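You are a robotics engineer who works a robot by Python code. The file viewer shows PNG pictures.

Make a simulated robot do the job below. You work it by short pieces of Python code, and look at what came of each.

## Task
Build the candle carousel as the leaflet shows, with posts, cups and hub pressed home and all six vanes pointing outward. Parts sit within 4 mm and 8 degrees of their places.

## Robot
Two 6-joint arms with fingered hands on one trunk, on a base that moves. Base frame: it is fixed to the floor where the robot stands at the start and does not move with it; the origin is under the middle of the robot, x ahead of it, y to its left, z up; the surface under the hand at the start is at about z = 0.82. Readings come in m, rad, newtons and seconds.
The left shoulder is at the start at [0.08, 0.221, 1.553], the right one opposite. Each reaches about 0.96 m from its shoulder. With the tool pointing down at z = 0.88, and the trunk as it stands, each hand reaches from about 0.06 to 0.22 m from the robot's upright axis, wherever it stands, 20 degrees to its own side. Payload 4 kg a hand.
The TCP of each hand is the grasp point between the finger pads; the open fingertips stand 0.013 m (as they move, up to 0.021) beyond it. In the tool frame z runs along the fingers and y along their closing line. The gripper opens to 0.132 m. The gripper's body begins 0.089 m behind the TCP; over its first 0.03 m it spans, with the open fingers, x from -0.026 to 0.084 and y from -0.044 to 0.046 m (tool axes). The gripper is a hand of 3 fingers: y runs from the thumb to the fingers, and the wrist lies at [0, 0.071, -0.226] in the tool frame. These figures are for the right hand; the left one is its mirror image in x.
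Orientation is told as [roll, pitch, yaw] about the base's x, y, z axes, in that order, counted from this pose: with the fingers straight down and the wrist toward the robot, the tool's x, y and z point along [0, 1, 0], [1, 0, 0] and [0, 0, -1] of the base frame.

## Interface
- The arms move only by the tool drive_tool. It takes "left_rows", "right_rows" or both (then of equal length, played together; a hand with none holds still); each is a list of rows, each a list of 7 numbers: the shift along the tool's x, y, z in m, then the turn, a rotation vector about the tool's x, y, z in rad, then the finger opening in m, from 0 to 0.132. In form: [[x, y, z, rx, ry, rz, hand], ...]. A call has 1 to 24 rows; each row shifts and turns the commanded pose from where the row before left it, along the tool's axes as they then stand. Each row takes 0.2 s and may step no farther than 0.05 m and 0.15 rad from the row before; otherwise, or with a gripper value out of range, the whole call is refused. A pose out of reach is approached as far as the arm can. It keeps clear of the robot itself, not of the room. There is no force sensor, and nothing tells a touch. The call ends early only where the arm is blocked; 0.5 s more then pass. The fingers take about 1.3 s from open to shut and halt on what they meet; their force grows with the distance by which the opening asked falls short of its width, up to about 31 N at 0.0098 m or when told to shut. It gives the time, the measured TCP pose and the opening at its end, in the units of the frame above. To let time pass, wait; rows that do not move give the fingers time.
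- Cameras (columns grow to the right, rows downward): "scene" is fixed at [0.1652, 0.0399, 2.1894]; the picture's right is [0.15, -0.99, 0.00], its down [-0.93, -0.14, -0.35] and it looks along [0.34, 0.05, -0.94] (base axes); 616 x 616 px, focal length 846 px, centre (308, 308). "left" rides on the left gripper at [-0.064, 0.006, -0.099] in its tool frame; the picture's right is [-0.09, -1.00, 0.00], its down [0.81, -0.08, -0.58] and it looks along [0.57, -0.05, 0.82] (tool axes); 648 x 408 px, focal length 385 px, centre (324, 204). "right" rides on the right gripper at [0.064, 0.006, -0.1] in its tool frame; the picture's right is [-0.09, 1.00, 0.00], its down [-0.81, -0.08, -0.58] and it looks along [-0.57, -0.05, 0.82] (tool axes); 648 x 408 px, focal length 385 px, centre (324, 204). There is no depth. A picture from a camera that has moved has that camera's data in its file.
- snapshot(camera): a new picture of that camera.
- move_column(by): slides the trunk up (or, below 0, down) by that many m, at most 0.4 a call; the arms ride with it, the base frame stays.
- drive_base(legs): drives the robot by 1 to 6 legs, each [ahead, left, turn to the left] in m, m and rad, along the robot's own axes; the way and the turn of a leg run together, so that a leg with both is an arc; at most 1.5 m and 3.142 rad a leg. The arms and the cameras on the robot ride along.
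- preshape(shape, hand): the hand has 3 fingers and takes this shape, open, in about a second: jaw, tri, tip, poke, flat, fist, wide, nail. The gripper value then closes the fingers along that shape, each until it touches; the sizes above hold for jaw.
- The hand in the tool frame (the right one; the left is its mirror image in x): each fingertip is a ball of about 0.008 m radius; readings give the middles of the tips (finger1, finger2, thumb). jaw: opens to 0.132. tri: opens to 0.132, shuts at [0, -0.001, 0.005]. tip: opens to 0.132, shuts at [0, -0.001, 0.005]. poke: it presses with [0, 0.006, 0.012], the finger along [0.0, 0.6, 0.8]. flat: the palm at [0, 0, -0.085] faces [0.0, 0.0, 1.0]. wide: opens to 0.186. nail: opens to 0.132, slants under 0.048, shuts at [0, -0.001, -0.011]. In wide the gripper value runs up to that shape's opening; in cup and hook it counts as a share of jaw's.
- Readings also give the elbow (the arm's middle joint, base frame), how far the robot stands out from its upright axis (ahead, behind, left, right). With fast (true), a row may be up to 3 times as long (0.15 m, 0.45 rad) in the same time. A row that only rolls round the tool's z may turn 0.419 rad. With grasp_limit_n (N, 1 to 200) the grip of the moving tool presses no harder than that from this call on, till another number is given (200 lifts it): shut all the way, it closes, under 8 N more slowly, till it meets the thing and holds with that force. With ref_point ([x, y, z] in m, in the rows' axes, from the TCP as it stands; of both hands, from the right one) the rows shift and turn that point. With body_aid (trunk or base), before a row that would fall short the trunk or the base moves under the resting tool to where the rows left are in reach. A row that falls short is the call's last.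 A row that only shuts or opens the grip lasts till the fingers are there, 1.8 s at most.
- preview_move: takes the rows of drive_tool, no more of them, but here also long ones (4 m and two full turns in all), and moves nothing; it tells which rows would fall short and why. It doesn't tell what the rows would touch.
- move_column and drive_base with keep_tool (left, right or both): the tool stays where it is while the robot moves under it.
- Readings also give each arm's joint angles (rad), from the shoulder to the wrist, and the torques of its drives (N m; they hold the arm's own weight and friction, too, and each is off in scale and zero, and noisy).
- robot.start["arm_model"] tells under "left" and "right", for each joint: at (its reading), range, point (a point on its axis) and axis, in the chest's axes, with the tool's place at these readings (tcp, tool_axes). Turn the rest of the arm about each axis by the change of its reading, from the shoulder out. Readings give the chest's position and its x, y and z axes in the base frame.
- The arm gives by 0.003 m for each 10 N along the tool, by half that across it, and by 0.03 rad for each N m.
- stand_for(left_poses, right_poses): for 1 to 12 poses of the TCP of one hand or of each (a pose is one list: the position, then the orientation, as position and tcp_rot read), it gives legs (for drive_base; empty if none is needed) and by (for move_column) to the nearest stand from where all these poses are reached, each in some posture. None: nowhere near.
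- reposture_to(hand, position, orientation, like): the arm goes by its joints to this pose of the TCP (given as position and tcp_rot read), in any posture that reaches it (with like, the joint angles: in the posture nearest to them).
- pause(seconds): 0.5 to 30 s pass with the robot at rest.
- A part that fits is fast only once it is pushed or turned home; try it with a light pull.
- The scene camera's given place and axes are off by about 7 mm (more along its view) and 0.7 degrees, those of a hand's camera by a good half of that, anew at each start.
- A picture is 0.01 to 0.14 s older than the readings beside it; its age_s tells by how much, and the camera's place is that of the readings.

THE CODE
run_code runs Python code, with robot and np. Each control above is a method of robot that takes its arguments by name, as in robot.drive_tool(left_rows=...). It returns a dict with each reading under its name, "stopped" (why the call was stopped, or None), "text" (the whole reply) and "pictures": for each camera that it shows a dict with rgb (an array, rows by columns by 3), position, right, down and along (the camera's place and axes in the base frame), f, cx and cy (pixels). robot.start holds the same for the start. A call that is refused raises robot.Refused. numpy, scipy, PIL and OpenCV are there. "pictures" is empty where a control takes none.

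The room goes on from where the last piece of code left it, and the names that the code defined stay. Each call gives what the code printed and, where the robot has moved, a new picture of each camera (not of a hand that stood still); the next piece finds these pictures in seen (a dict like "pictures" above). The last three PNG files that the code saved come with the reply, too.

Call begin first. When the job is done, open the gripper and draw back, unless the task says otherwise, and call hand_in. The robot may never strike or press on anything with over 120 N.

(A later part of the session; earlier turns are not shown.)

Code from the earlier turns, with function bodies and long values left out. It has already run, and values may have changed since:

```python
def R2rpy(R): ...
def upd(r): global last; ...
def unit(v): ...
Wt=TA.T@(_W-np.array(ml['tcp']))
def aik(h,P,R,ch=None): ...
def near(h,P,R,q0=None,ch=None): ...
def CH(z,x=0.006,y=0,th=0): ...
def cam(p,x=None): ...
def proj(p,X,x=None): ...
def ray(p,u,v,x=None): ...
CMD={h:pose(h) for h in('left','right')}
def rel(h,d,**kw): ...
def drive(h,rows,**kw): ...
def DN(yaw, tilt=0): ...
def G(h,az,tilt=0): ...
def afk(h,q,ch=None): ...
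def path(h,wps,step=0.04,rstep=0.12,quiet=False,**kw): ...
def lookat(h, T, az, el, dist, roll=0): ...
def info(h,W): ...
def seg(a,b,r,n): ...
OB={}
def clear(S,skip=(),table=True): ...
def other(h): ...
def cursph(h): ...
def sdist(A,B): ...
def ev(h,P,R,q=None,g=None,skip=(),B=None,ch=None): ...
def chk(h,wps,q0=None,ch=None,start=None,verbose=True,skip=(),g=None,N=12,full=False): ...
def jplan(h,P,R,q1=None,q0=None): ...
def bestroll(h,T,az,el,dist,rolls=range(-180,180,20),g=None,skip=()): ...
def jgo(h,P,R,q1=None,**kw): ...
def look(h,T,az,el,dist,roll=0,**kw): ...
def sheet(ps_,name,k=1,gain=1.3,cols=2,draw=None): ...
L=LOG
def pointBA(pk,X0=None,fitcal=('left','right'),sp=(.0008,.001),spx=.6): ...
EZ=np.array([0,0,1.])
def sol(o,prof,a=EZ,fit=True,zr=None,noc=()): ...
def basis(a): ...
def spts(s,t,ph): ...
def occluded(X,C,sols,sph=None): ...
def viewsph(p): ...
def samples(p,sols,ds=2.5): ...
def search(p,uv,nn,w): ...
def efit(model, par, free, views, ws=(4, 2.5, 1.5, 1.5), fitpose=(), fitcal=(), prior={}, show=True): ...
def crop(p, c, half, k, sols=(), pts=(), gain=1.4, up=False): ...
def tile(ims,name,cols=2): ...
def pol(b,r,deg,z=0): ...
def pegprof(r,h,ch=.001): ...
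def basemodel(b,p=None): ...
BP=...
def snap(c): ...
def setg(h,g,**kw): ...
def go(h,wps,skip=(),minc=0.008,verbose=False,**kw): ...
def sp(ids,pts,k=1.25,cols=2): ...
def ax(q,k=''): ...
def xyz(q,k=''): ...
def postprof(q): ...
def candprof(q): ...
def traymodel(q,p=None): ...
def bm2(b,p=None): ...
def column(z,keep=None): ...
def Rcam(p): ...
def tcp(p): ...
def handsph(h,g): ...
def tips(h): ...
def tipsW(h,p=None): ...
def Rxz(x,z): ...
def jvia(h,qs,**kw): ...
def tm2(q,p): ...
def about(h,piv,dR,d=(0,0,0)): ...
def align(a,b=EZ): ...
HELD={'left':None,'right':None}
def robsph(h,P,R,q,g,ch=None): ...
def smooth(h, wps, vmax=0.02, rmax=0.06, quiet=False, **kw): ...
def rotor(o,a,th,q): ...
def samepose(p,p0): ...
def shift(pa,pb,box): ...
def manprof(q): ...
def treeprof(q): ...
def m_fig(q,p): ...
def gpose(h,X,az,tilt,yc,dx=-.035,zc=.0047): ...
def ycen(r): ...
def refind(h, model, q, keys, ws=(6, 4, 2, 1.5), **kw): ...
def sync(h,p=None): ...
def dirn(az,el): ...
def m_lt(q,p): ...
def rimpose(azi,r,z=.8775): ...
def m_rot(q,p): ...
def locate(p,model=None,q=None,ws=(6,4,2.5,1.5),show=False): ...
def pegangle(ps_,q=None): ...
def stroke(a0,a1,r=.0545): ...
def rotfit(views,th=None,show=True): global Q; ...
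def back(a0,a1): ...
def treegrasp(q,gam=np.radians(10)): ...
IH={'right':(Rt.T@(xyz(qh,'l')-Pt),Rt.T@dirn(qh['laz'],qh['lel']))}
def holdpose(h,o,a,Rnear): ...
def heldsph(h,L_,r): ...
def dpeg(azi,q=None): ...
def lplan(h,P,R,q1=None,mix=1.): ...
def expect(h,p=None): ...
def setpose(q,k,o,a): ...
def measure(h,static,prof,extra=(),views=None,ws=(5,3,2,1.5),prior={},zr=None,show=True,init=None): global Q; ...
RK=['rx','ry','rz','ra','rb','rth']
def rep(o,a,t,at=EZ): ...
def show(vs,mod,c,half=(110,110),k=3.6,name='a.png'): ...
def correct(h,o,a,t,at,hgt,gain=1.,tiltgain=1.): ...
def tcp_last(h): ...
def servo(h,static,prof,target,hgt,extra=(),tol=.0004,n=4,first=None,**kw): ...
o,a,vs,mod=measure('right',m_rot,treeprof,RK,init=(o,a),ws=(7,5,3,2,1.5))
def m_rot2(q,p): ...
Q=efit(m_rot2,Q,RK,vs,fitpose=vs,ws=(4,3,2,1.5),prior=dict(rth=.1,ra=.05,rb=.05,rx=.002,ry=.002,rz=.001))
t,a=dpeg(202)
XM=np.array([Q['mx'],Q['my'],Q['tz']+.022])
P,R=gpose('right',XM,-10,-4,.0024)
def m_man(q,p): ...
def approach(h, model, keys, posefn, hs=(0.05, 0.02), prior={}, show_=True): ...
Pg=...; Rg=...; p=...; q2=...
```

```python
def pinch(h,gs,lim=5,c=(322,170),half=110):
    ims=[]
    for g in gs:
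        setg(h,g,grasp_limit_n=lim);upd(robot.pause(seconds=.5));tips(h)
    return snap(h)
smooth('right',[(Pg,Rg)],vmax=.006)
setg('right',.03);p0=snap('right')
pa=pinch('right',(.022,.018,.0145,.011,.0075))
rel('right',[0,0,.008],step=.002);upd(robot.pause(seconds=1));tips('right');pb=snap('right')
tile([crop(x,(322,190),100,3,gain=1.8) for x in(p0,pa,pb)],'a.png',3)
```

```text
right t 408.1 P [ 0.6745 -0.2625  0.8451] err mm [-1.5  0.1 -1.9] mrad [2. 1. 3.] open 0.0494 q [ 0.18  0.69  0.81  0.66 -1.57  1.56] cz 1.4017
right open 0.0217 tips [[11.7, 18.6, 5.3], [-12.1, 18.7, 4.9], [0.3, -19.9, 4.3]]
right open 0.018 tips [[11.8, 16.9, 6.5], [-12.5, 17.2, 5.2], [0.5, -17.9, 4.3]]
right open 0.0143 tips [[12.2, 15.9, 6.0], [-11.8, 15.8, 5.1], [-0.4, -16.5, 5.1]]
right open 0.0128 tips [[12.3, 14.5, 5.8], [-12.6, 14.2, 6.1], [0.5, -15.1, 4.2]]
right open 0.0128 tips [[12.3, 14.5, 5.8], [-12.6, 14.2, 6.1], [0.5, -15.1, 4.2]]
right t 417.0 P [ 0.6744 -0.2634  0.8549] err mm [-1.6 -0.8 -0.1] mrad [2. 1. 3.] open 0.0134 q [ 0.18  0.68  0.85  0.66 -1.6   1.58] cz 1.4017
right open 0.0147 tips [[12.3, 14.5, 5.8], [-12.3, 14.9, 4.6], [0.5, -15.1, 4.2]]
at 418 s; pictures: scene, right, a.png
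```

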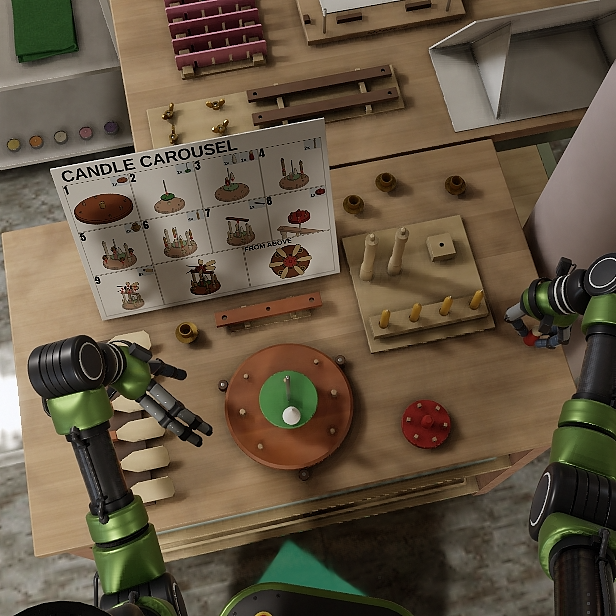

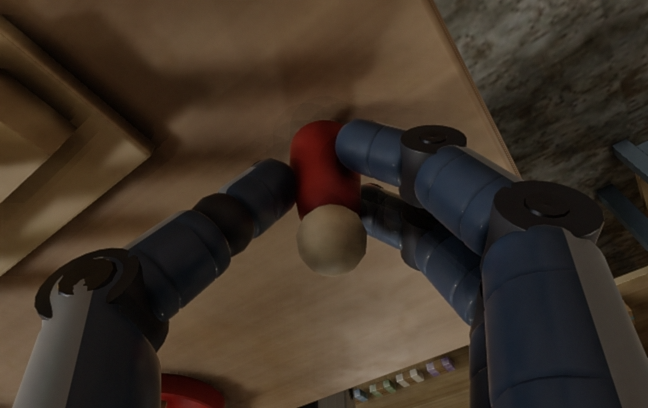

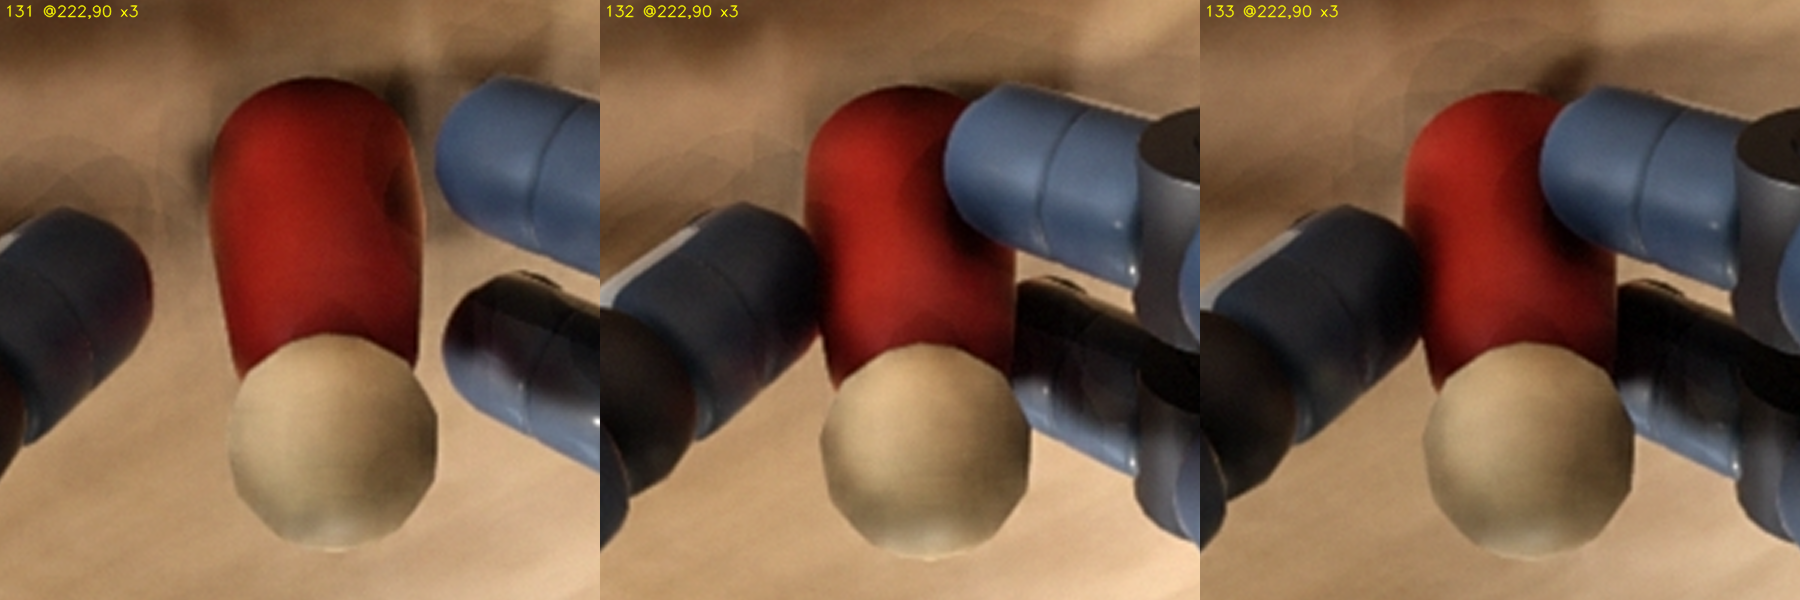

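```python
def inhand(h,p,prof,o0,a0=EZ,zr=None,prior={}):
    q=dict(Q);setpose(q,'h',o0,a0);pr=dict(hx=.003,hy=.003,hz=.002,ha=.04,hb=.04);pr.update(prior)
    mod=lambda q,p:[sol(xyz(q,'h'),prof(q),ax(q,'h'),zr=zr)]
    q=efit(mod,q,['hx','hy','hz','ha','hb'],[p],ws=(8,5,3,2,1.5),prior=pr);Pt,Rt=tcp(p)
    IH[h]=(Rt.T@(xyz(q,'h')-Pt),Rt.T@ax(q,'h'));print('in hand',IH[h][0]*1e3,IH[h][1]);return q,mod
Pt,Rt=tcp(pb);inhand('right',pb,manprof,Pt+Rt@np.array([-.001,.0024,.0047])-[0,0,.022])
heldsph('right',.056,.012);del OB['man']
pg,ar=dpeg(22);P,R=holdpose('right',pg+ar*.02,ar,G('right',19,-4));print(R2rpy(R),R[:,2])
rad=dirn(np.radians(19),0)
W=[(CMD['right'][0]+[0,0,.05],CMD['right'][1]),(np.array([.62,-.22,.975]),G('right',-5,0)),(np.array([.60,.04,.975]),G('right',10,-4)),(P+.04*rad+[0,0,.02],R),(P,R)]
print(chk('right',W,full=True))
```

```text
n [149] med [0.33]
hx=671.14(0.11) hy=-263.81(0.09) hz=827.56(0.21) ha=10.84(2.76) hb=-14.84(2.14)
in hand [-0.5208  1.2396 26.4568] [-0.0566  0.0472 -0.9973]
[-0.0116 -0.0417 -1.2426] [ 0.0025 -0.0432 -0.9991]
wp [ 0.676  -0.2626  0.905 ] q [ 0.17  0.69  0.98  0.67 -1.7   1.68] margin 0.3 min 0.3 jump 0.03 clear (0.015, 'table')
wp [ 0.62  -0.22   0.975] q [ 0.13  0.5   1.5   0.75 -1.92  1.83] margin 0.08 min 0.08 jump 0.06 clear (0.046, 'candle3')
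wp [0.6   0.04  0.975] q [-0.34  0.62  1.3   0.72 -1.79  1.97] margin 0.22 min 0.08 jump 0.06 clear (0.054, 'candle0')
wp [0.56   0.1484 0.9487] q [-0.55  0.63  1.21  0.64 -1.66  1.92] margin 0.35 min 0.08 jump 0.06 clear (0.031, 'spindle')
wp [0.5222 0.1354 0.9287] q [-0.57  0.51  1.36  0.64 -1.67  1.95] margin 0.33 min 0.08 jump 0.06 clear (-0.013, 'spindle')
(0.08282123377098127, (-0.013, 'spindle'), np.float64(0.056087781198206565))
at 418 s; pictures: none, as the robot has not moved
```

```python
smooth('right',W[:4]+[(P+.015*rad,R)],vmax=.02);tips('right')
o,a,vs,mod=measure('right',m_rot2,manprof,RK);rep(o,a,*dpeg(22))
tile([crop(p,(324,204),(250,204),1.8,mod(Q,p),up=True) for p in vs],'a.png',2)
```

```text
right t 429.8 P [0.5349 0.1391 0.9304] err mm [-1.5 -1.2  1.7] mrad [1. 3. 6.] open 0.0141 q [-0.56  0.53  1.32  0.64 -1.67  1.94] cz 1.4032
right open 0.0141 tips [[12.3, 14.5, 5.8], [-12.3, 14.9, 4.6], [0.5, -15.1, 4.2]]
n [547, 668] med [0.23, 0.31]
hx=534.23(0.10) hy=136.70(0.11) hz=904.15(0.14) ha=-27.76(2.33) hb=-6.85(1.91) rx=494.18(0.08) ry=123.39(0.10) rz=880.84(0.09) ra=-41.23(1.02) rb=-16.30(1.41) rth=3457.75(2.10)
height 21.4 lateral [12.21  4.25  0.57] tilt mrad [13.  9.]
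at 430 s; pictures: scene, right, a.png
```

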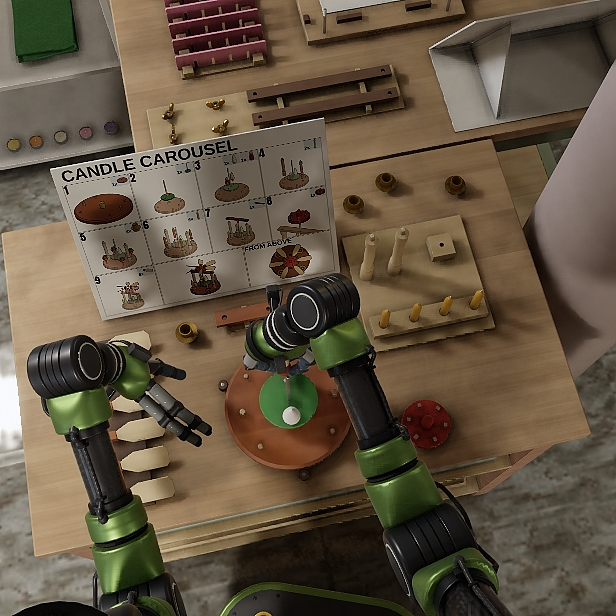

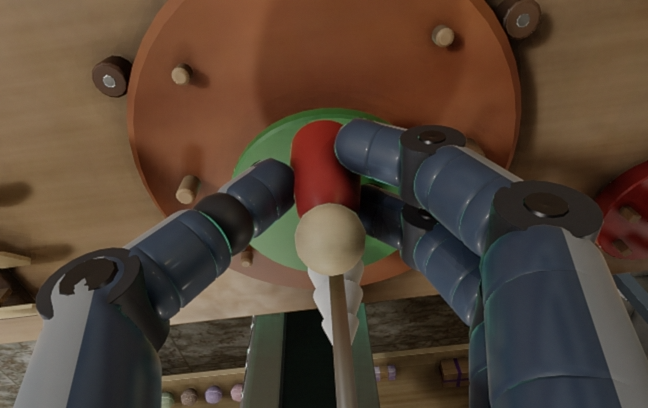

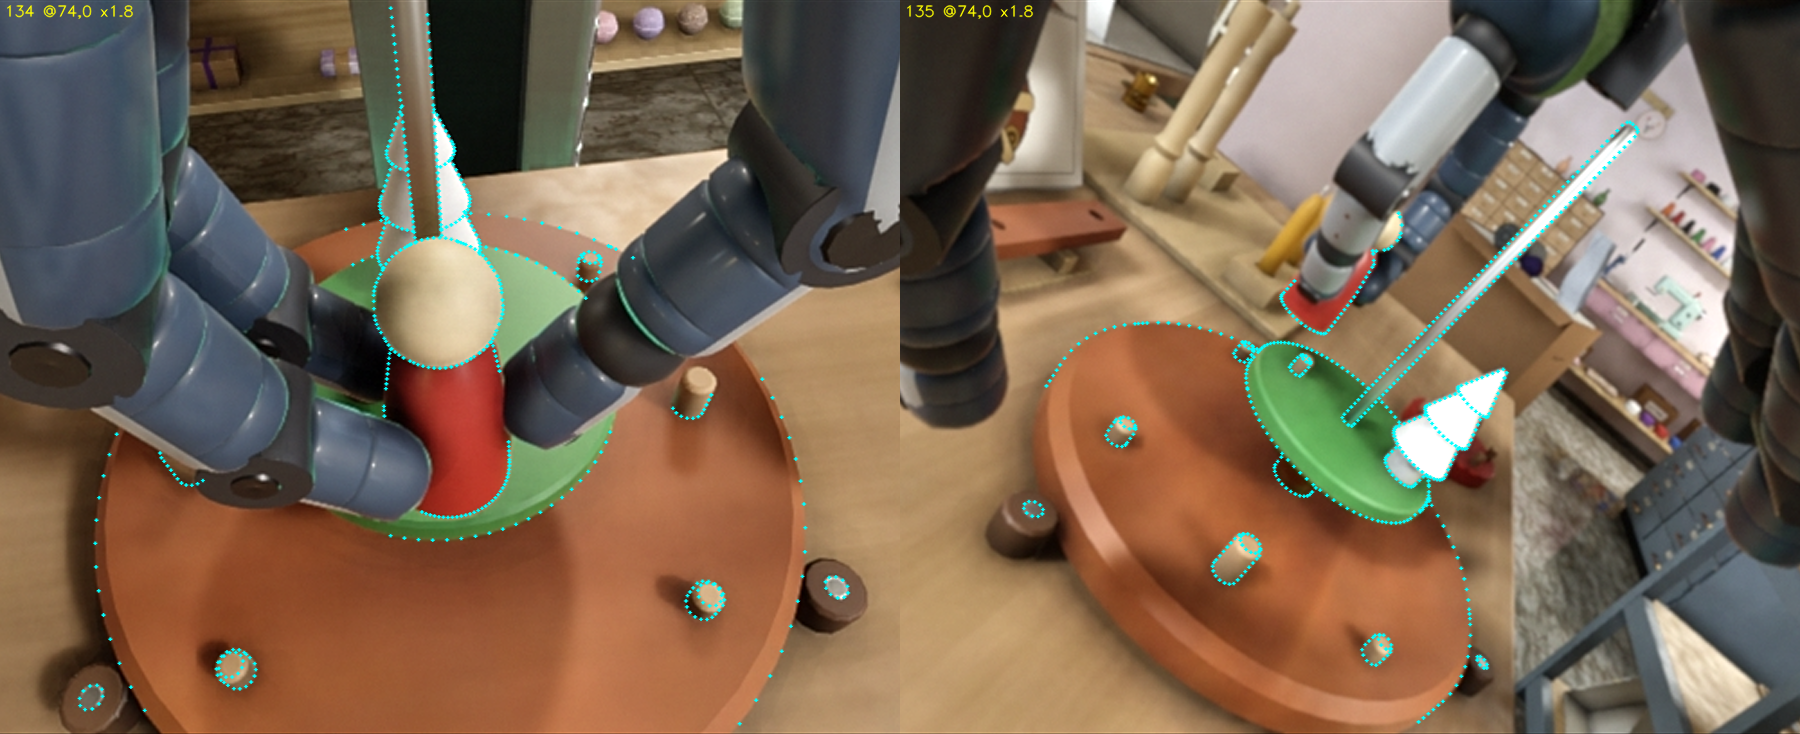

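```python
def toolgrid(p,h,pts): 
    P,R=p[h+'_pose'];return [P+R@np.array(t) for t in pts]
g1=[[-.028,y,z] for y in(-.02,0,.02,.04) for z in(-.1,-.12,-.14)]
tile([crop(L[24],(330,350),(110,60),5,pts=toolgrid(L[24],'right',g1),gain=1.8),crop(L[135],(200,360),(110,60),5,pts=toolgrid(L[135],'right',g1),gain=1.8)],'a.png',1)
for p in(L[24],L[135]):
    P,R=p['right_pose'];print(R.T@(cam(p)[0]-P),[np.round(proj(p,X)) for X in toolgrid(p,'right',[[-.028,0,-.1],[-.028,.04,-.1],[-.028,0,-.14]])])
```

```text
[-0.1937 -0.1081 -0.0781] [array([321., 335.]), array([259., 341.]), array([335., 424.])]
[-0.0403 -0.2623 -0.0755] [array([198., 359.]), array([200., 353.]), array([149., 420.])]
at 430 s; pictures: a.png
```

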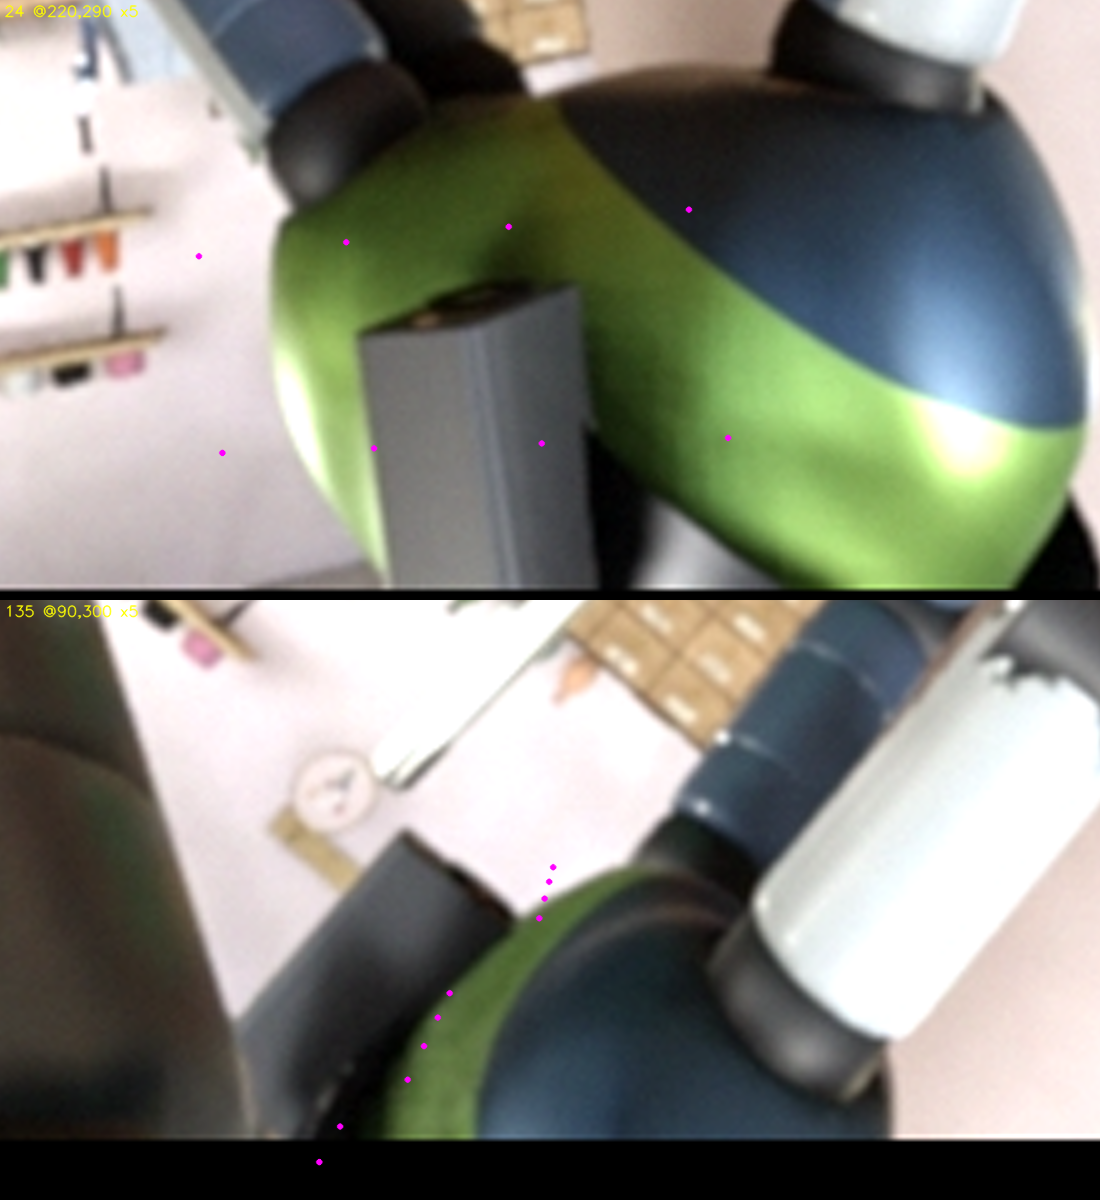

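```python
def tooltri(h,obs):
    A=np.zeros((3,3));b=np.zeros(3)
    for p,u,v in obs:
        P,R=p[h+'_pose'];d=R.T@ray(p,u,v);C=R.T@(cam(p)[0]-P);M=np.eye(3)-np.outer(d,d);A+=M;b+=M@C
    X=np.linalg.solve(A,b);return X,[np.round(proj(p,p[h+'_pose'][0]+p[h+'_pose'][1]@X)-[u,v],1) for p,u,v in obs]
print(tooltri('right',[(L[24],315,354),(L[135],171,346)]))
X,_=tooltri('right',[(L[24],315,354),(L[135],171,346)])
P,R=L[24]['right_pose'];C=R.T@(cam(L[24])[0]-P)
d=R.T@ray(L[24],292,357);print(C+d*(X[0]-C[0])/d[0]);d=R.T@ray(L[24],336,348);print(C+d*(X[1]-C[1])/d[1])
pg,ar=dpeg(22);top=xyz(Q,'r')+ar*Q['sh']
for az in(19,-10,-25,45,60):
    P,R=holdpose('right',pg,ar,G('right',az,-4));print(az,R.T@(top-P)*1e3,R.T@(xyz(Q,'r')+ar*.05-P)*1e3,near('right',P,R))
```

```text
(array([-0.0458, -0.0069, -0.1042]), [array([-0.5, -2.8]), array([-1.6,  1.6])])
[-0.0458  0.0058 -0.106 ]
[-0.0275 -0.0069 -0.1067]
19 [ -36.84      6.6441 -125.7863] [-32.6325   2.8782 -22.9412] (array([-0.5621,  0.4869,  1.3257,  0.6425, -1.6196,  1.9001]), 0.3875352008680766)
-10 [ -33.2265   21.3596 -125.3953] [-29.019   17.5936 -22.5502] (array([-0.58  ,  0.4041,  1.4524,  0.4897, -1.3737,  2.352 ]), 0.6334210991645481)
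-25 [ -28.6089   27.7681 -125.3495] [-24.4014  24.0021 -22.5044] (array([-0.6003,  0.3711,  1.5008,  0.3535, -1.2731,  2.6142]), 0.38775868914058087)
45 [ -33.6133   -6.5775 -126.4025] [-29.4058 -10.3435 -23.5574] (array([-0.5702,  0.5696,  1.1926,  0.6569, -1.8519,  1.5183]), 0.15522552899349717)
60 [ -29.1695  -13.1036 -126.8232] [-24.962  -16.8696 -23.9781] (array([-0.5836,  0.615 ,  1.1168,  0.6124, -1.9762,  1.29  ]), 0.03089592844326261)
at 430 s; pictures: none, as the robot has not moved
```

```python
def tgt_man():
    pg,ar=dpeg(22);return pg,ar
pg,ar=dpeg(22);lean=unit(ar+.05*dirn(np.radians(10),0))
P,R=holdpose('right',pg+ar*.02+.014*rad,lean,G('right',-8,-4));off=CMD['right'][0]-tcp(vs[0])[0]
for hh in(.02,.01,0):
    P2,_=holdpose('right',pg+ar*hh,lean,R);print(R.T@(top-P2)*1e3,R.T@(xyz(Q,'r')+ar*.05-P2)*1e3)
smooth('right',[(P+off,R)],vmax=.006,rmax=.05)
def servo(h,static,prof,target,hgt,extra=(),tol=.0006,n=3,first=None,lean=None,**kw):
    m=first
    for i in range(n+1):
        if m is None: m=measure(h,static,prof,extra,show=False,**kw)
        o,a,vs,mod=m;t,at=target();rep(o,a,t,at);d=o-t;hh=d@at;aw=at if lean is None else unit(at+lean)
        if i==n or(np.linalg.norm(d-at*hh)<tol and abs(hh-hgt)<.0015 and np.linalg.norm(a-aw)<.02): break
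        correct(h,o,a,t+at*hgt,aw,0,tiltgain=1. if np.linalg.norm(a-aw)>.012 else 0.);m=None
    return m
LEAN=.05*dirn(np.radians(10),0)
m=servo('right',m_rot2,manprof,tgt_man,.0115,RK,lean=LEAN)
tile([crop(p,(324,204),(250,204),1.8,m[3](Q,p),up=True) for p in m[2]],'a.png',2)
```

```text
[ -39.1169   21.6502 -103.4471] [-30.0241  16.2962  -0.989 ]
[ -39.9997   22.17   -113.3944] [-30.9069  16.816  -10.9364]
[ -40.8825   22.6898 -123.3418] [-31.7897  17.3358 -20.8838]
right t 433.0 P [0.5368 0.1386 0.9258] err mm [-2.8 -1.4 -0.9] mrad [-1. -5.  7.] open 0.0141 q [-0.57  0.47  1.41  0.52 -1.45  2.34] cz 1.4031
height 17.2 lateral [12.63  4.35  0.58] tilt mrad [43.  7.]
height 10.8 lateral [-0.23  0.84  0.  ] tilt mrad [40.  7.]
height 11.8 lateral [ 0.23 -0.45  0.  ] tilt mrad [43.  6.]
at 435 s; pictures: scene, right, a.png
```

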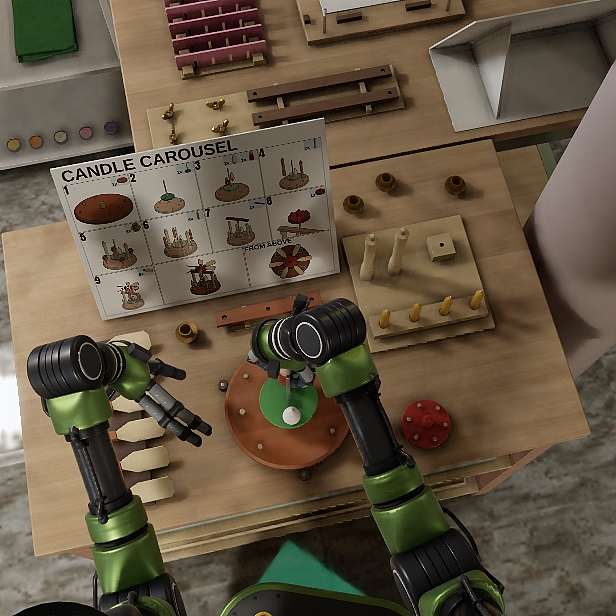

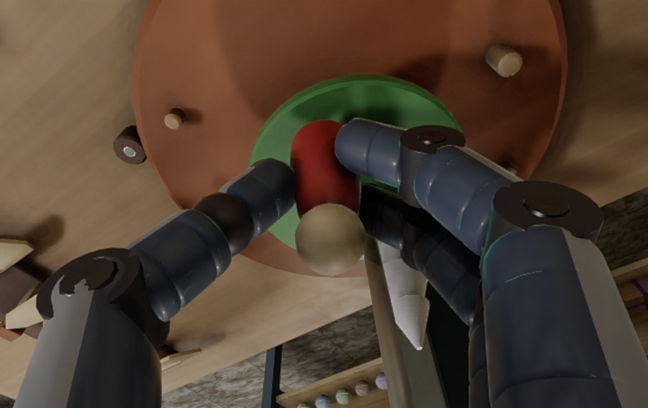

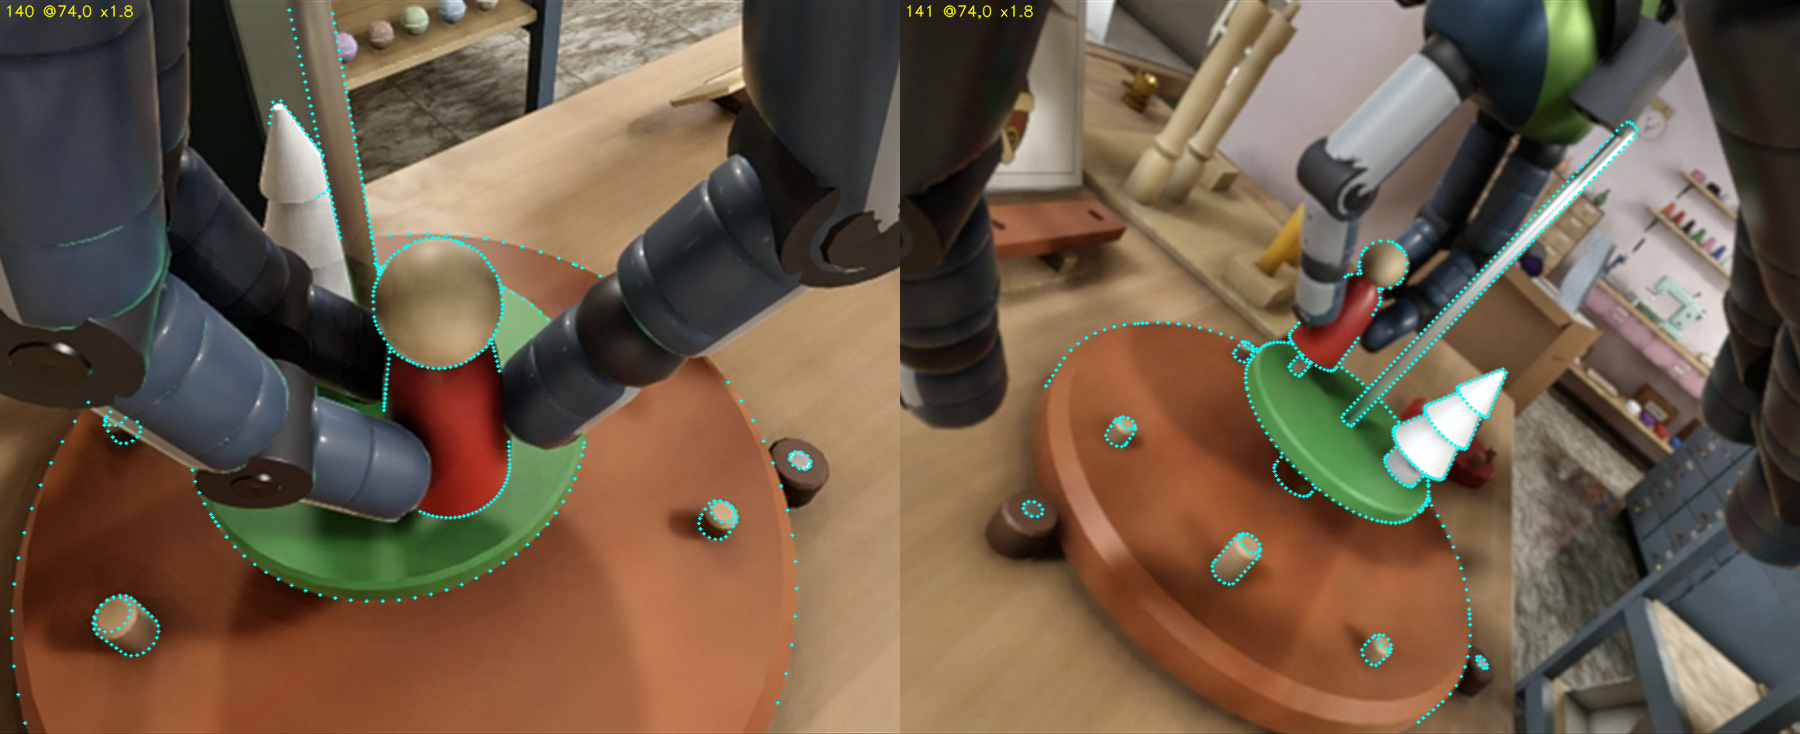

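```python
def lower(h,static,prof,target,hs,extra=(),m=None,lat=1.,**kw):
    for hg in hs:
        o,a=m[:2];t,at=target();d=o-t;hh=d@at
        rel(h,-(d-at*hh)*lat+at*(hg-hh),step=.002,quiet=True)
        m=measure(h,static,prof,extra,show=False,**kw);rep(m[0],m[1],*target());print('   in hand',IH[h][0]*1e3,IH[h][1],'rotor',np.round([Q['ra']*1e3,Q['rb']*1e3,np.degrees(Q['rth'])],1))
        t,at=target()
        if (m[0]-t)@at>hg+.002: print('held up');break
        lat=0
    return m
m=lower('right',m_rot2,manprof,tgt_man,(.005,.001),RK,m,lat=.6)
show(m[2],m[3],m[0]+[0,0,.01])
```

```text
height 5.5 lateral [-0.23  0.18 -0.01] tilt mrad [36.  6.]
   in hand [-0.0724  1.4497 25.8331] [-0.0462  0.0375 -0.9982] rotor [-39.6 -14.6 198.2]
height 1.1 lateral [-0.28 -0.09 -0.01] tilt mrad [33.  3.]
   in hand [-0.1433  1.3334 25.5493] [-0.0411  0.0414 -0.9983] rotor [-30.8 -15.3 198.5]
at 437 s; pictures: scene, right, a.png
```

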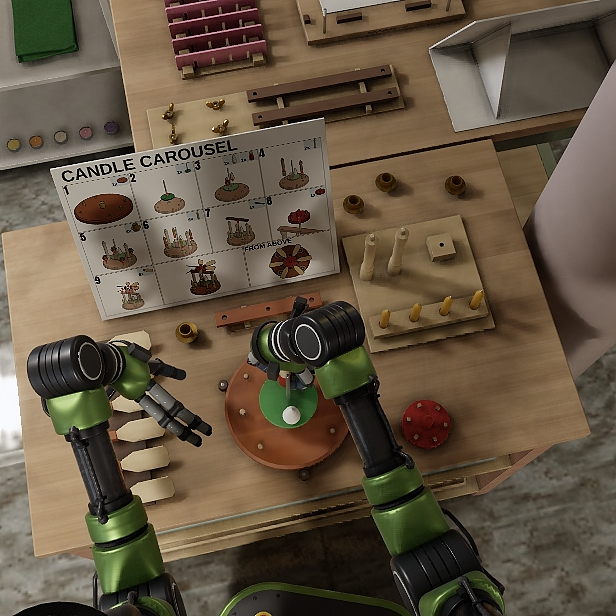

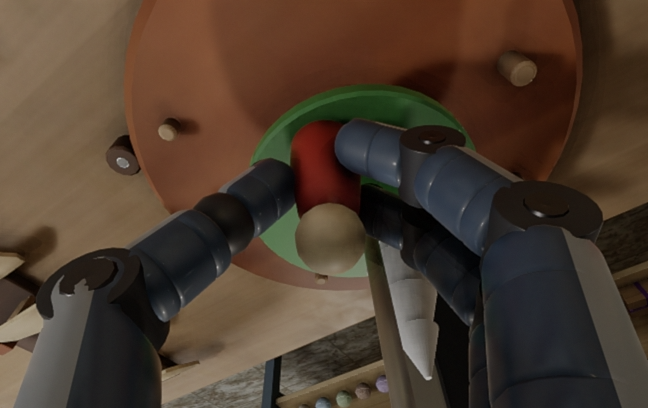

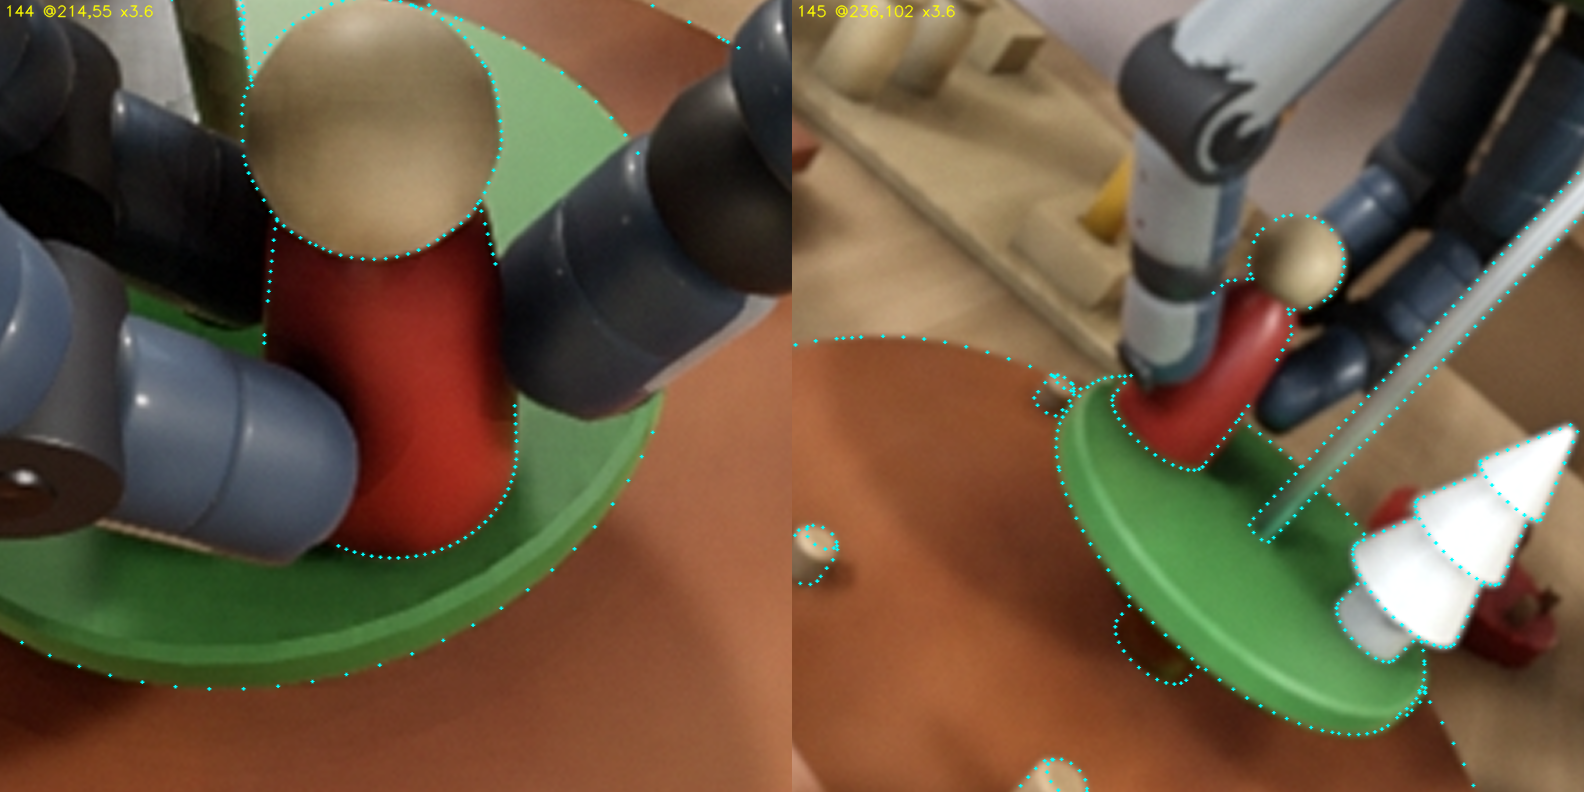

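```python
setg('right',.02);setg('right',.042,grasp_limit_n=10);HELD['right']=None
P,R=CMD['right'];ex_=unit(R[:,0]*[1,1,0])
smooth('right',[(P+.008*ex_+[0,0,.012],R),(P+.03*ex_+[0,0,.06],R)],vmax=.008)
def m_rot3(q,p):
    t,a=dpeg(np.degrees(q['rth'])+180,q);t2,_=dpeg(np.degrees(q['rth']),q);return m_rot(q,p)+[sol(t,manprof(q),a),sol(t2,treeprof(q),a)]
o,a,vs,mod=measure('right',m_rot2,manprof,RK,init=(m[0],dpeg(22)[1]),ws=(7,5,3,2,1.5));rep(o,a,*dpeg(22))
show(vs,mod,o+[0,0,.02])
```

```text
right t 442.4 P [0.5547 0.1297 0.9675] err mm [-2.7 -1.4 -2.3] mrad [-1. -5.  7.] open 0.0429 q [-0.54  0.53  1.44  0.53 -1.54  2.37] cz 1.4031
n [614, 670] med [0.26, 0.33]
hx=524.15(0.12) hy=133.18(0.11) hz=881.21(0.14) ha=9.14(2.94) hb=2.83(2.52) rx=495.66(0.08) ry=124.14(0.09) rz=880.90(0.10) ra=-0.51(1.17) rb=-0.97(1.06) rth=3458.59(2.63)
height 0.3 lateral [-0.27 -0.39 -0.  ] tilt mrad [10.  4.]
at 442 s; pictures: scene, right, a.png
```

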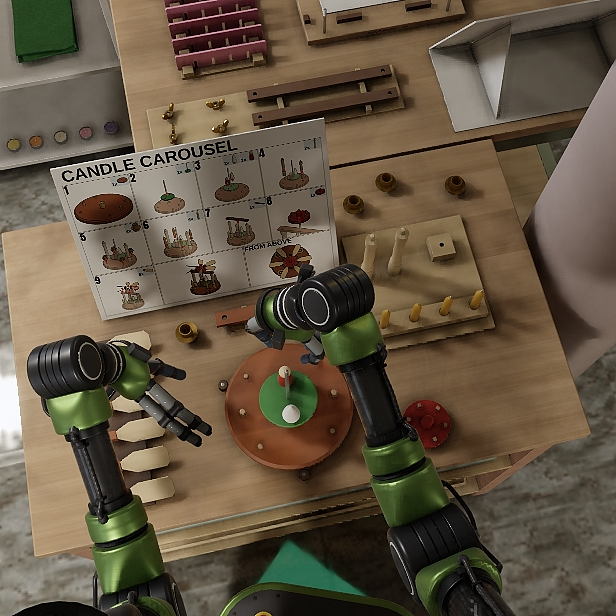

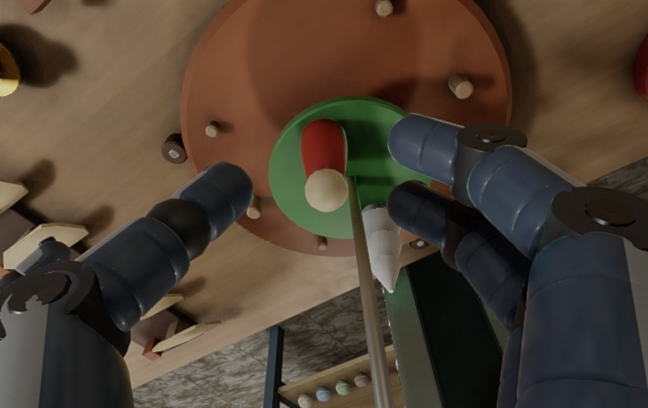

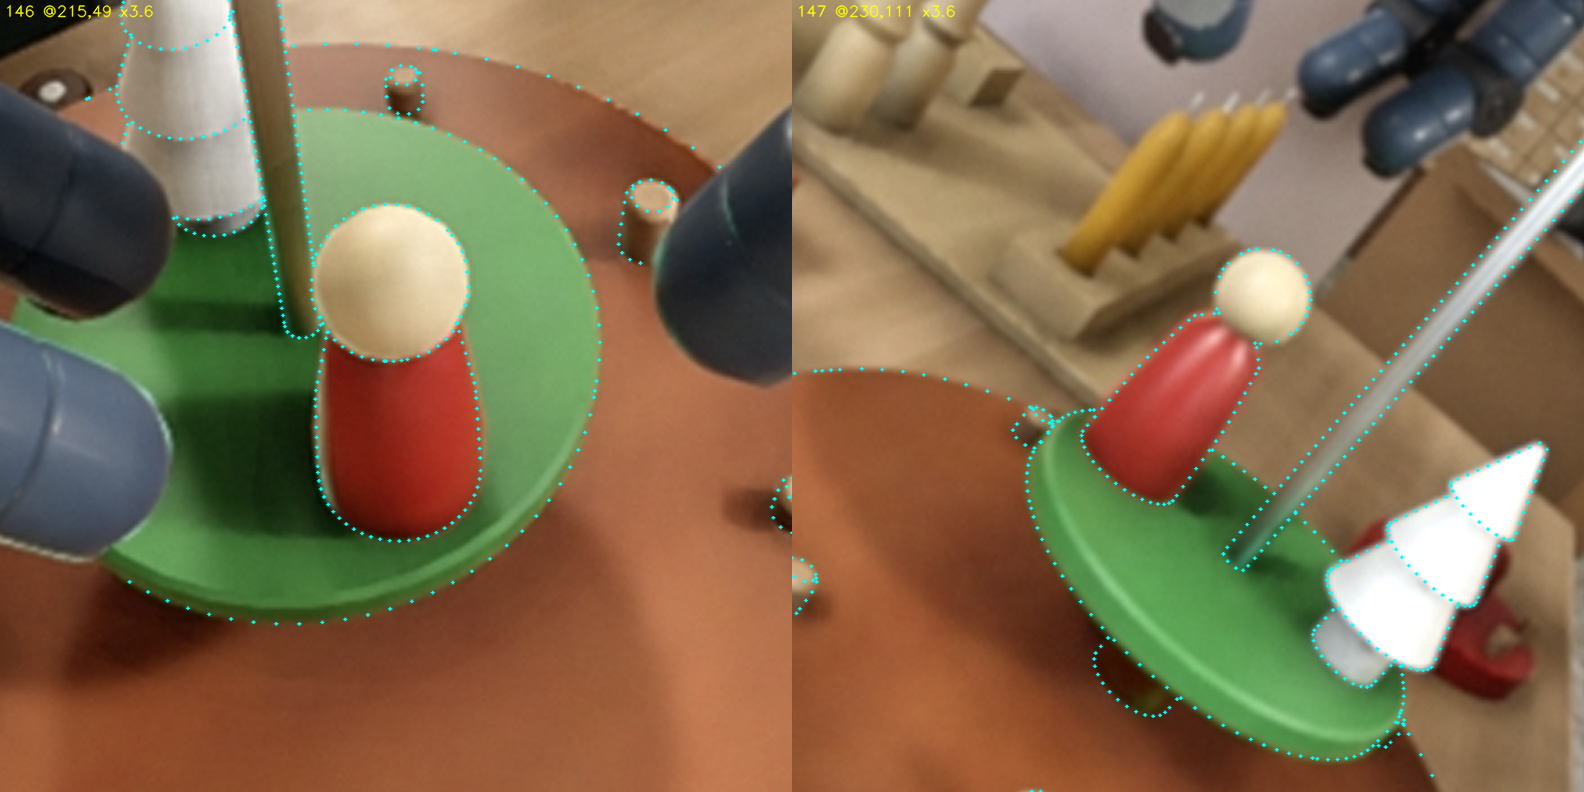

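```python
Q.update(p1x=.7485,p1y=.0294,p2x=.7667,p2y=-.0176,pz=.825)
OB['spindle']=(BP['x'],BP['y'],.008,.82,1.035);OB['man']=(*dpeg(22)[0][:2],.013,.88,.938)
def handsph(h,g):
    s=1 if h=='right' else -1;y=g/2+0.0085;o=[]
    for x in(.012,-.012):
        a=[x,y,.005];b=[x,y+.013*(1-g/.132),-.016];c=[x,.033+.3*g,-.047];d=[x,.022,-.088]
        o+=[seg(a,b,.0095,4),seg(b,c,.0115,4),seg(c,d,.012,4)]
    a=np.array([0,-y,.004]);c=np.array([0,-(.045+.23*g),-.030-.06*g]);b=(a+c)/2
    o+=[seg(a,b,.0098,4),seg(b,c,.012,4),seg(c,[0,-.036,-.085],.0135,4)]
    o+=[seg([0,-.02,-.115],[0,.015,-.115],.03,3),seg([-s*.037,0,-.114],[-s*.037,0,-.15],.012,4),seg([s*.064,.006,-.108],[s*.04,.006,-.13],.022,2),seg([0,0,-.15],Wt,.04,5),np.array([[*Wt,.06]])]
    return np.vstack(o)
PRp=pol(BP,.076,-90);PLp=pol(BP,.076,90)
for k in('p2','p1'):
  for az in(-20,-35):
    for dz in(0,.05):
        P,R=gpose('right',[Q[k+'x'],Q[k+'y'],.825+.141+dz],az,0,.0024);print(k,az,dz,ev('right',P,R,g=.045,skip=('post'+k[1],)))
for t in(PRp,PLp):
  for az in(-20,-35):
    for dz in(0,.04):
        P,R=gpose('right',t+[0,0,.141+dz],az,0,.0024);print('place',az,dz,ev('right',P,R,g=.045))
for az,el,d in((-35,22,.27),(-45,22,.3)):
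    print(az);bestroll('left',PRp+[0,0,.02],az,el,d,(120,135,150,165,180))
```

```text
p2 -20 0 (array([-0.2118,  1.0555,  0.4676,  0.5945, -1.1986,  2.003 ]), 0.432724913292567, (0.011, 'post1'))
p2 -20 0.05 (array([-0.2118,  1.0288,  0.6669,  0.5652, -1.3431,  2.1019]), 0.6320328211203317, (0.024, 'post1'))
p2 -35 0 (array([-0.2267,  0.9627,  0.6522,  0.4721, -1.136 ,  2.3128]), 0.6172981024828215, (0.021, 'post1'))
p2 -35 0.05 (array([-0.2267,  0.9646,  0.794 ,  0.4474, -1.2648,  2.3811]), 0.6208928873878907, (0.03, 'post1'))
p1 -20 0 (array([-0.2852,  1.0029,  0.573 ,  0.5608, -1.2027,  2.0998]), 0.5380660169706655, (-0.001, 'post2'))
p1 -20 0.05 (array([-0.2851,  0.9945,  0.7351,  0.5358, -1.334 ,  2.1836]), 0.6731535658024324, (0.02, 'post2'))
p1 -35 0 (array([-0.3014,  0.9317,  0.7127,  0.43  , -1.13  ,  2.4011]), 0.6008626168658289, (0.009, 'post2'))
p1 -35 0.05 (array([-0.3014,  0.94  ,  0.8421,  0.4078, -1.2558,  2.4613]), 0.5406782401109238, (0.023, 'post2'))
place -20 0 (array([-0.4666,  0.3582,  1.7761,  0.436 , -1.6139,  2.5235]), 0.39324862606747635, (0.028, 'spindle'))
place -20 0.04 (array([-0.4666,  0.4097,  1.8275,  0.4399, -1.707 ,  2.5673]), 0.30008078882496125, (0.032, 'spindle'))
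place -35 0 (array([-0.4939,  0.3368,  1.8089,  0.2804, -1.5389,  2.755 ]), 0.24700406383852203, (0.042, 'spindle'))
place -35 0.04 (array([-0.4939,  0.3894,  1.8604,  0.2809, -1.6389,  2.7838]), 0.2181787238532622, (0.044, 'spindle'))
place -20 0 (array([-0.7647,  0.4498,  1.6309,  0.2757, -1.4745,  2.7442]), 0.2577323793259523, (0.021, 'spindle'))
place -20 0.04 (array([-0.7648,  0.4964,  1.6827,  0.2744, -1.5691,  2.771 ]), 0.23094802092481004, (0.026, 'spindle'))
place -35 0 (array([-0.7939,  0.438 ,  1.6501,  0.1022, -1.4336,  2.9958]), 0.006198450866068406, (0.031, 'spindle'))
place -35 0.04 (array([-0.794 ,  0.4851,  1.7018,  0.1012, -1.532 ,  3.0059]), -0.003930333419697618, (0.033, 'spindle'))
-35
120 [ 0.14 -0.29  2.18  0.24 -1.65 -1.56] 0.36 (-0.001, 'peg135')
135 [ 0.03 -0.33  2.25  0.06 -1.52 -1.63] 0.32 (0.012, 'peg135')
150 [-0.1  -0.39  2.29 -0.13 -1.39 -1.66] 0.27 (0.026, 'peg90')
165 [-0.24 -0.44  2.31 -0.36 -1.24 -1.66] 0.25 (0.029, 'rotor')
165 [-0.24 -0.44  2.31  2.78  1.24  1.48] 0.08 (0.029, 'rotor')
180 [-0.38 -0.49  2.31 -0.61 -1.12 -1.61] 0.26 (0.035, 'rotor')
180 [-0.38 -0.49  2.31  2.53  1.12  1.53] 0.26 (0.035, 'rotor')
-45
120 [ 0.3  -0.2   2.14  0.32 -1.78 -1.85] 0.23 (0.017, 'base')
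135 [ 0.22 -0.27  2.23  0.2  -1.62 -1.96] 0.34 (0.027, 'base')
150 [ 0.14 -0.35  2.3   0.08 -1.42 -2.05] 0.27 (0.037, 'peg90')
165 [ 0.04 -0.44  2.35 -0.05 -1.19 -2.12] 0.22 (0.047, 'peg90')
180 [-0.06 -0.53  2.36 -0.21 -0.94 -2.14] 0.21 (0.06, 'rotor')
at 442 s; pictures: none, as the robot has not moved
```

```python
AZP=-28
def postpose(k): return lambda q:gpose('right',[q[k+'x'],q[k+'y'],q['pz']+.141],AZP,0,.0024)
def m_post(k): return lambda q,p:[sol([q[k+'x'],q[k+'y'],q['pz']],postprof(q))]
P,R=postpose('p2')(Q)
go('right',[(np.array([.60,.10,1.03]),CMD['right'][1]),(np.array([.68,.0,1.06]),G('right',AZP,5)),(P+[0,0,.085],R)],minc=.02,step=.025,rstep=.07,verbose=True)
setg('right',.042)
jgo('left',*lookat('left',PRp+[0,0,.02],-45,22,.3,140),minc=.02,step=.025,rstep=.07)
Pg,Rg,q2,p=approach('right',m_post('p2'),['p2x','p2y','pz'],postpose('p2'),hs=(.05,.012),prior=dict(pz=.001))
tile([crop(p,(324,204),(324,204),2,m_post('p2')(q2,0),pts=tipsW('right',p))],'a.png',1)
```

```text
wp [0.6  0.1  1.03] q [-0.45  0.67  1.38  0.57 -1.66  2.34] margin 0.35 min 0.35 jump 0.04 clear (0.032, 'man')
wp [0.68 0.   1.06] q [-0.29  0.68  1.44  0.42 -1.55  2.44] margin 0.46 min 0.35 jump 0.04 clear (0.069, 'post1')
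wp [ 0.7679 -0.0153  1.0556] q [-0.22  1.01  0.81  0.5  -1.38  2.29] margin 0.63 min 0.35 jump 0.07 clear (0.053, 'post1')
right t 445.8 P [ 0.7643 -0.0172  1.0568] err mm [-3.6 -1.9  1.2] mrad [1. 0. 1.] open 0.0429 q [-0.22  0.97  0.9   0.49 -1.42  2.32] cz 1.4018
left t 448.7 P [0.3931 0.1698 0.9284] err mm [-6.2  1.  -0. ] mrad [-2. -1.  2.] open 0.1318 q [ 0.22 -0.32  2.28  0.17 -1.55 -2.01] cz 1.4028
n [184] med [0.24]
p2x=765.26(0.14) p2y=-17.05(0.09) pz=824.57(0.40)
off [ 1.2657 -0.2755  2.6927]
n [214] med [0.21]
p2x=764.17(0.10) p2y=-16.86(0.06) pz=826.33(0.23)
off [ 2.0449 -1.2475  0.4077]
at 452 s; pictures: scene, right, left, a.png
```

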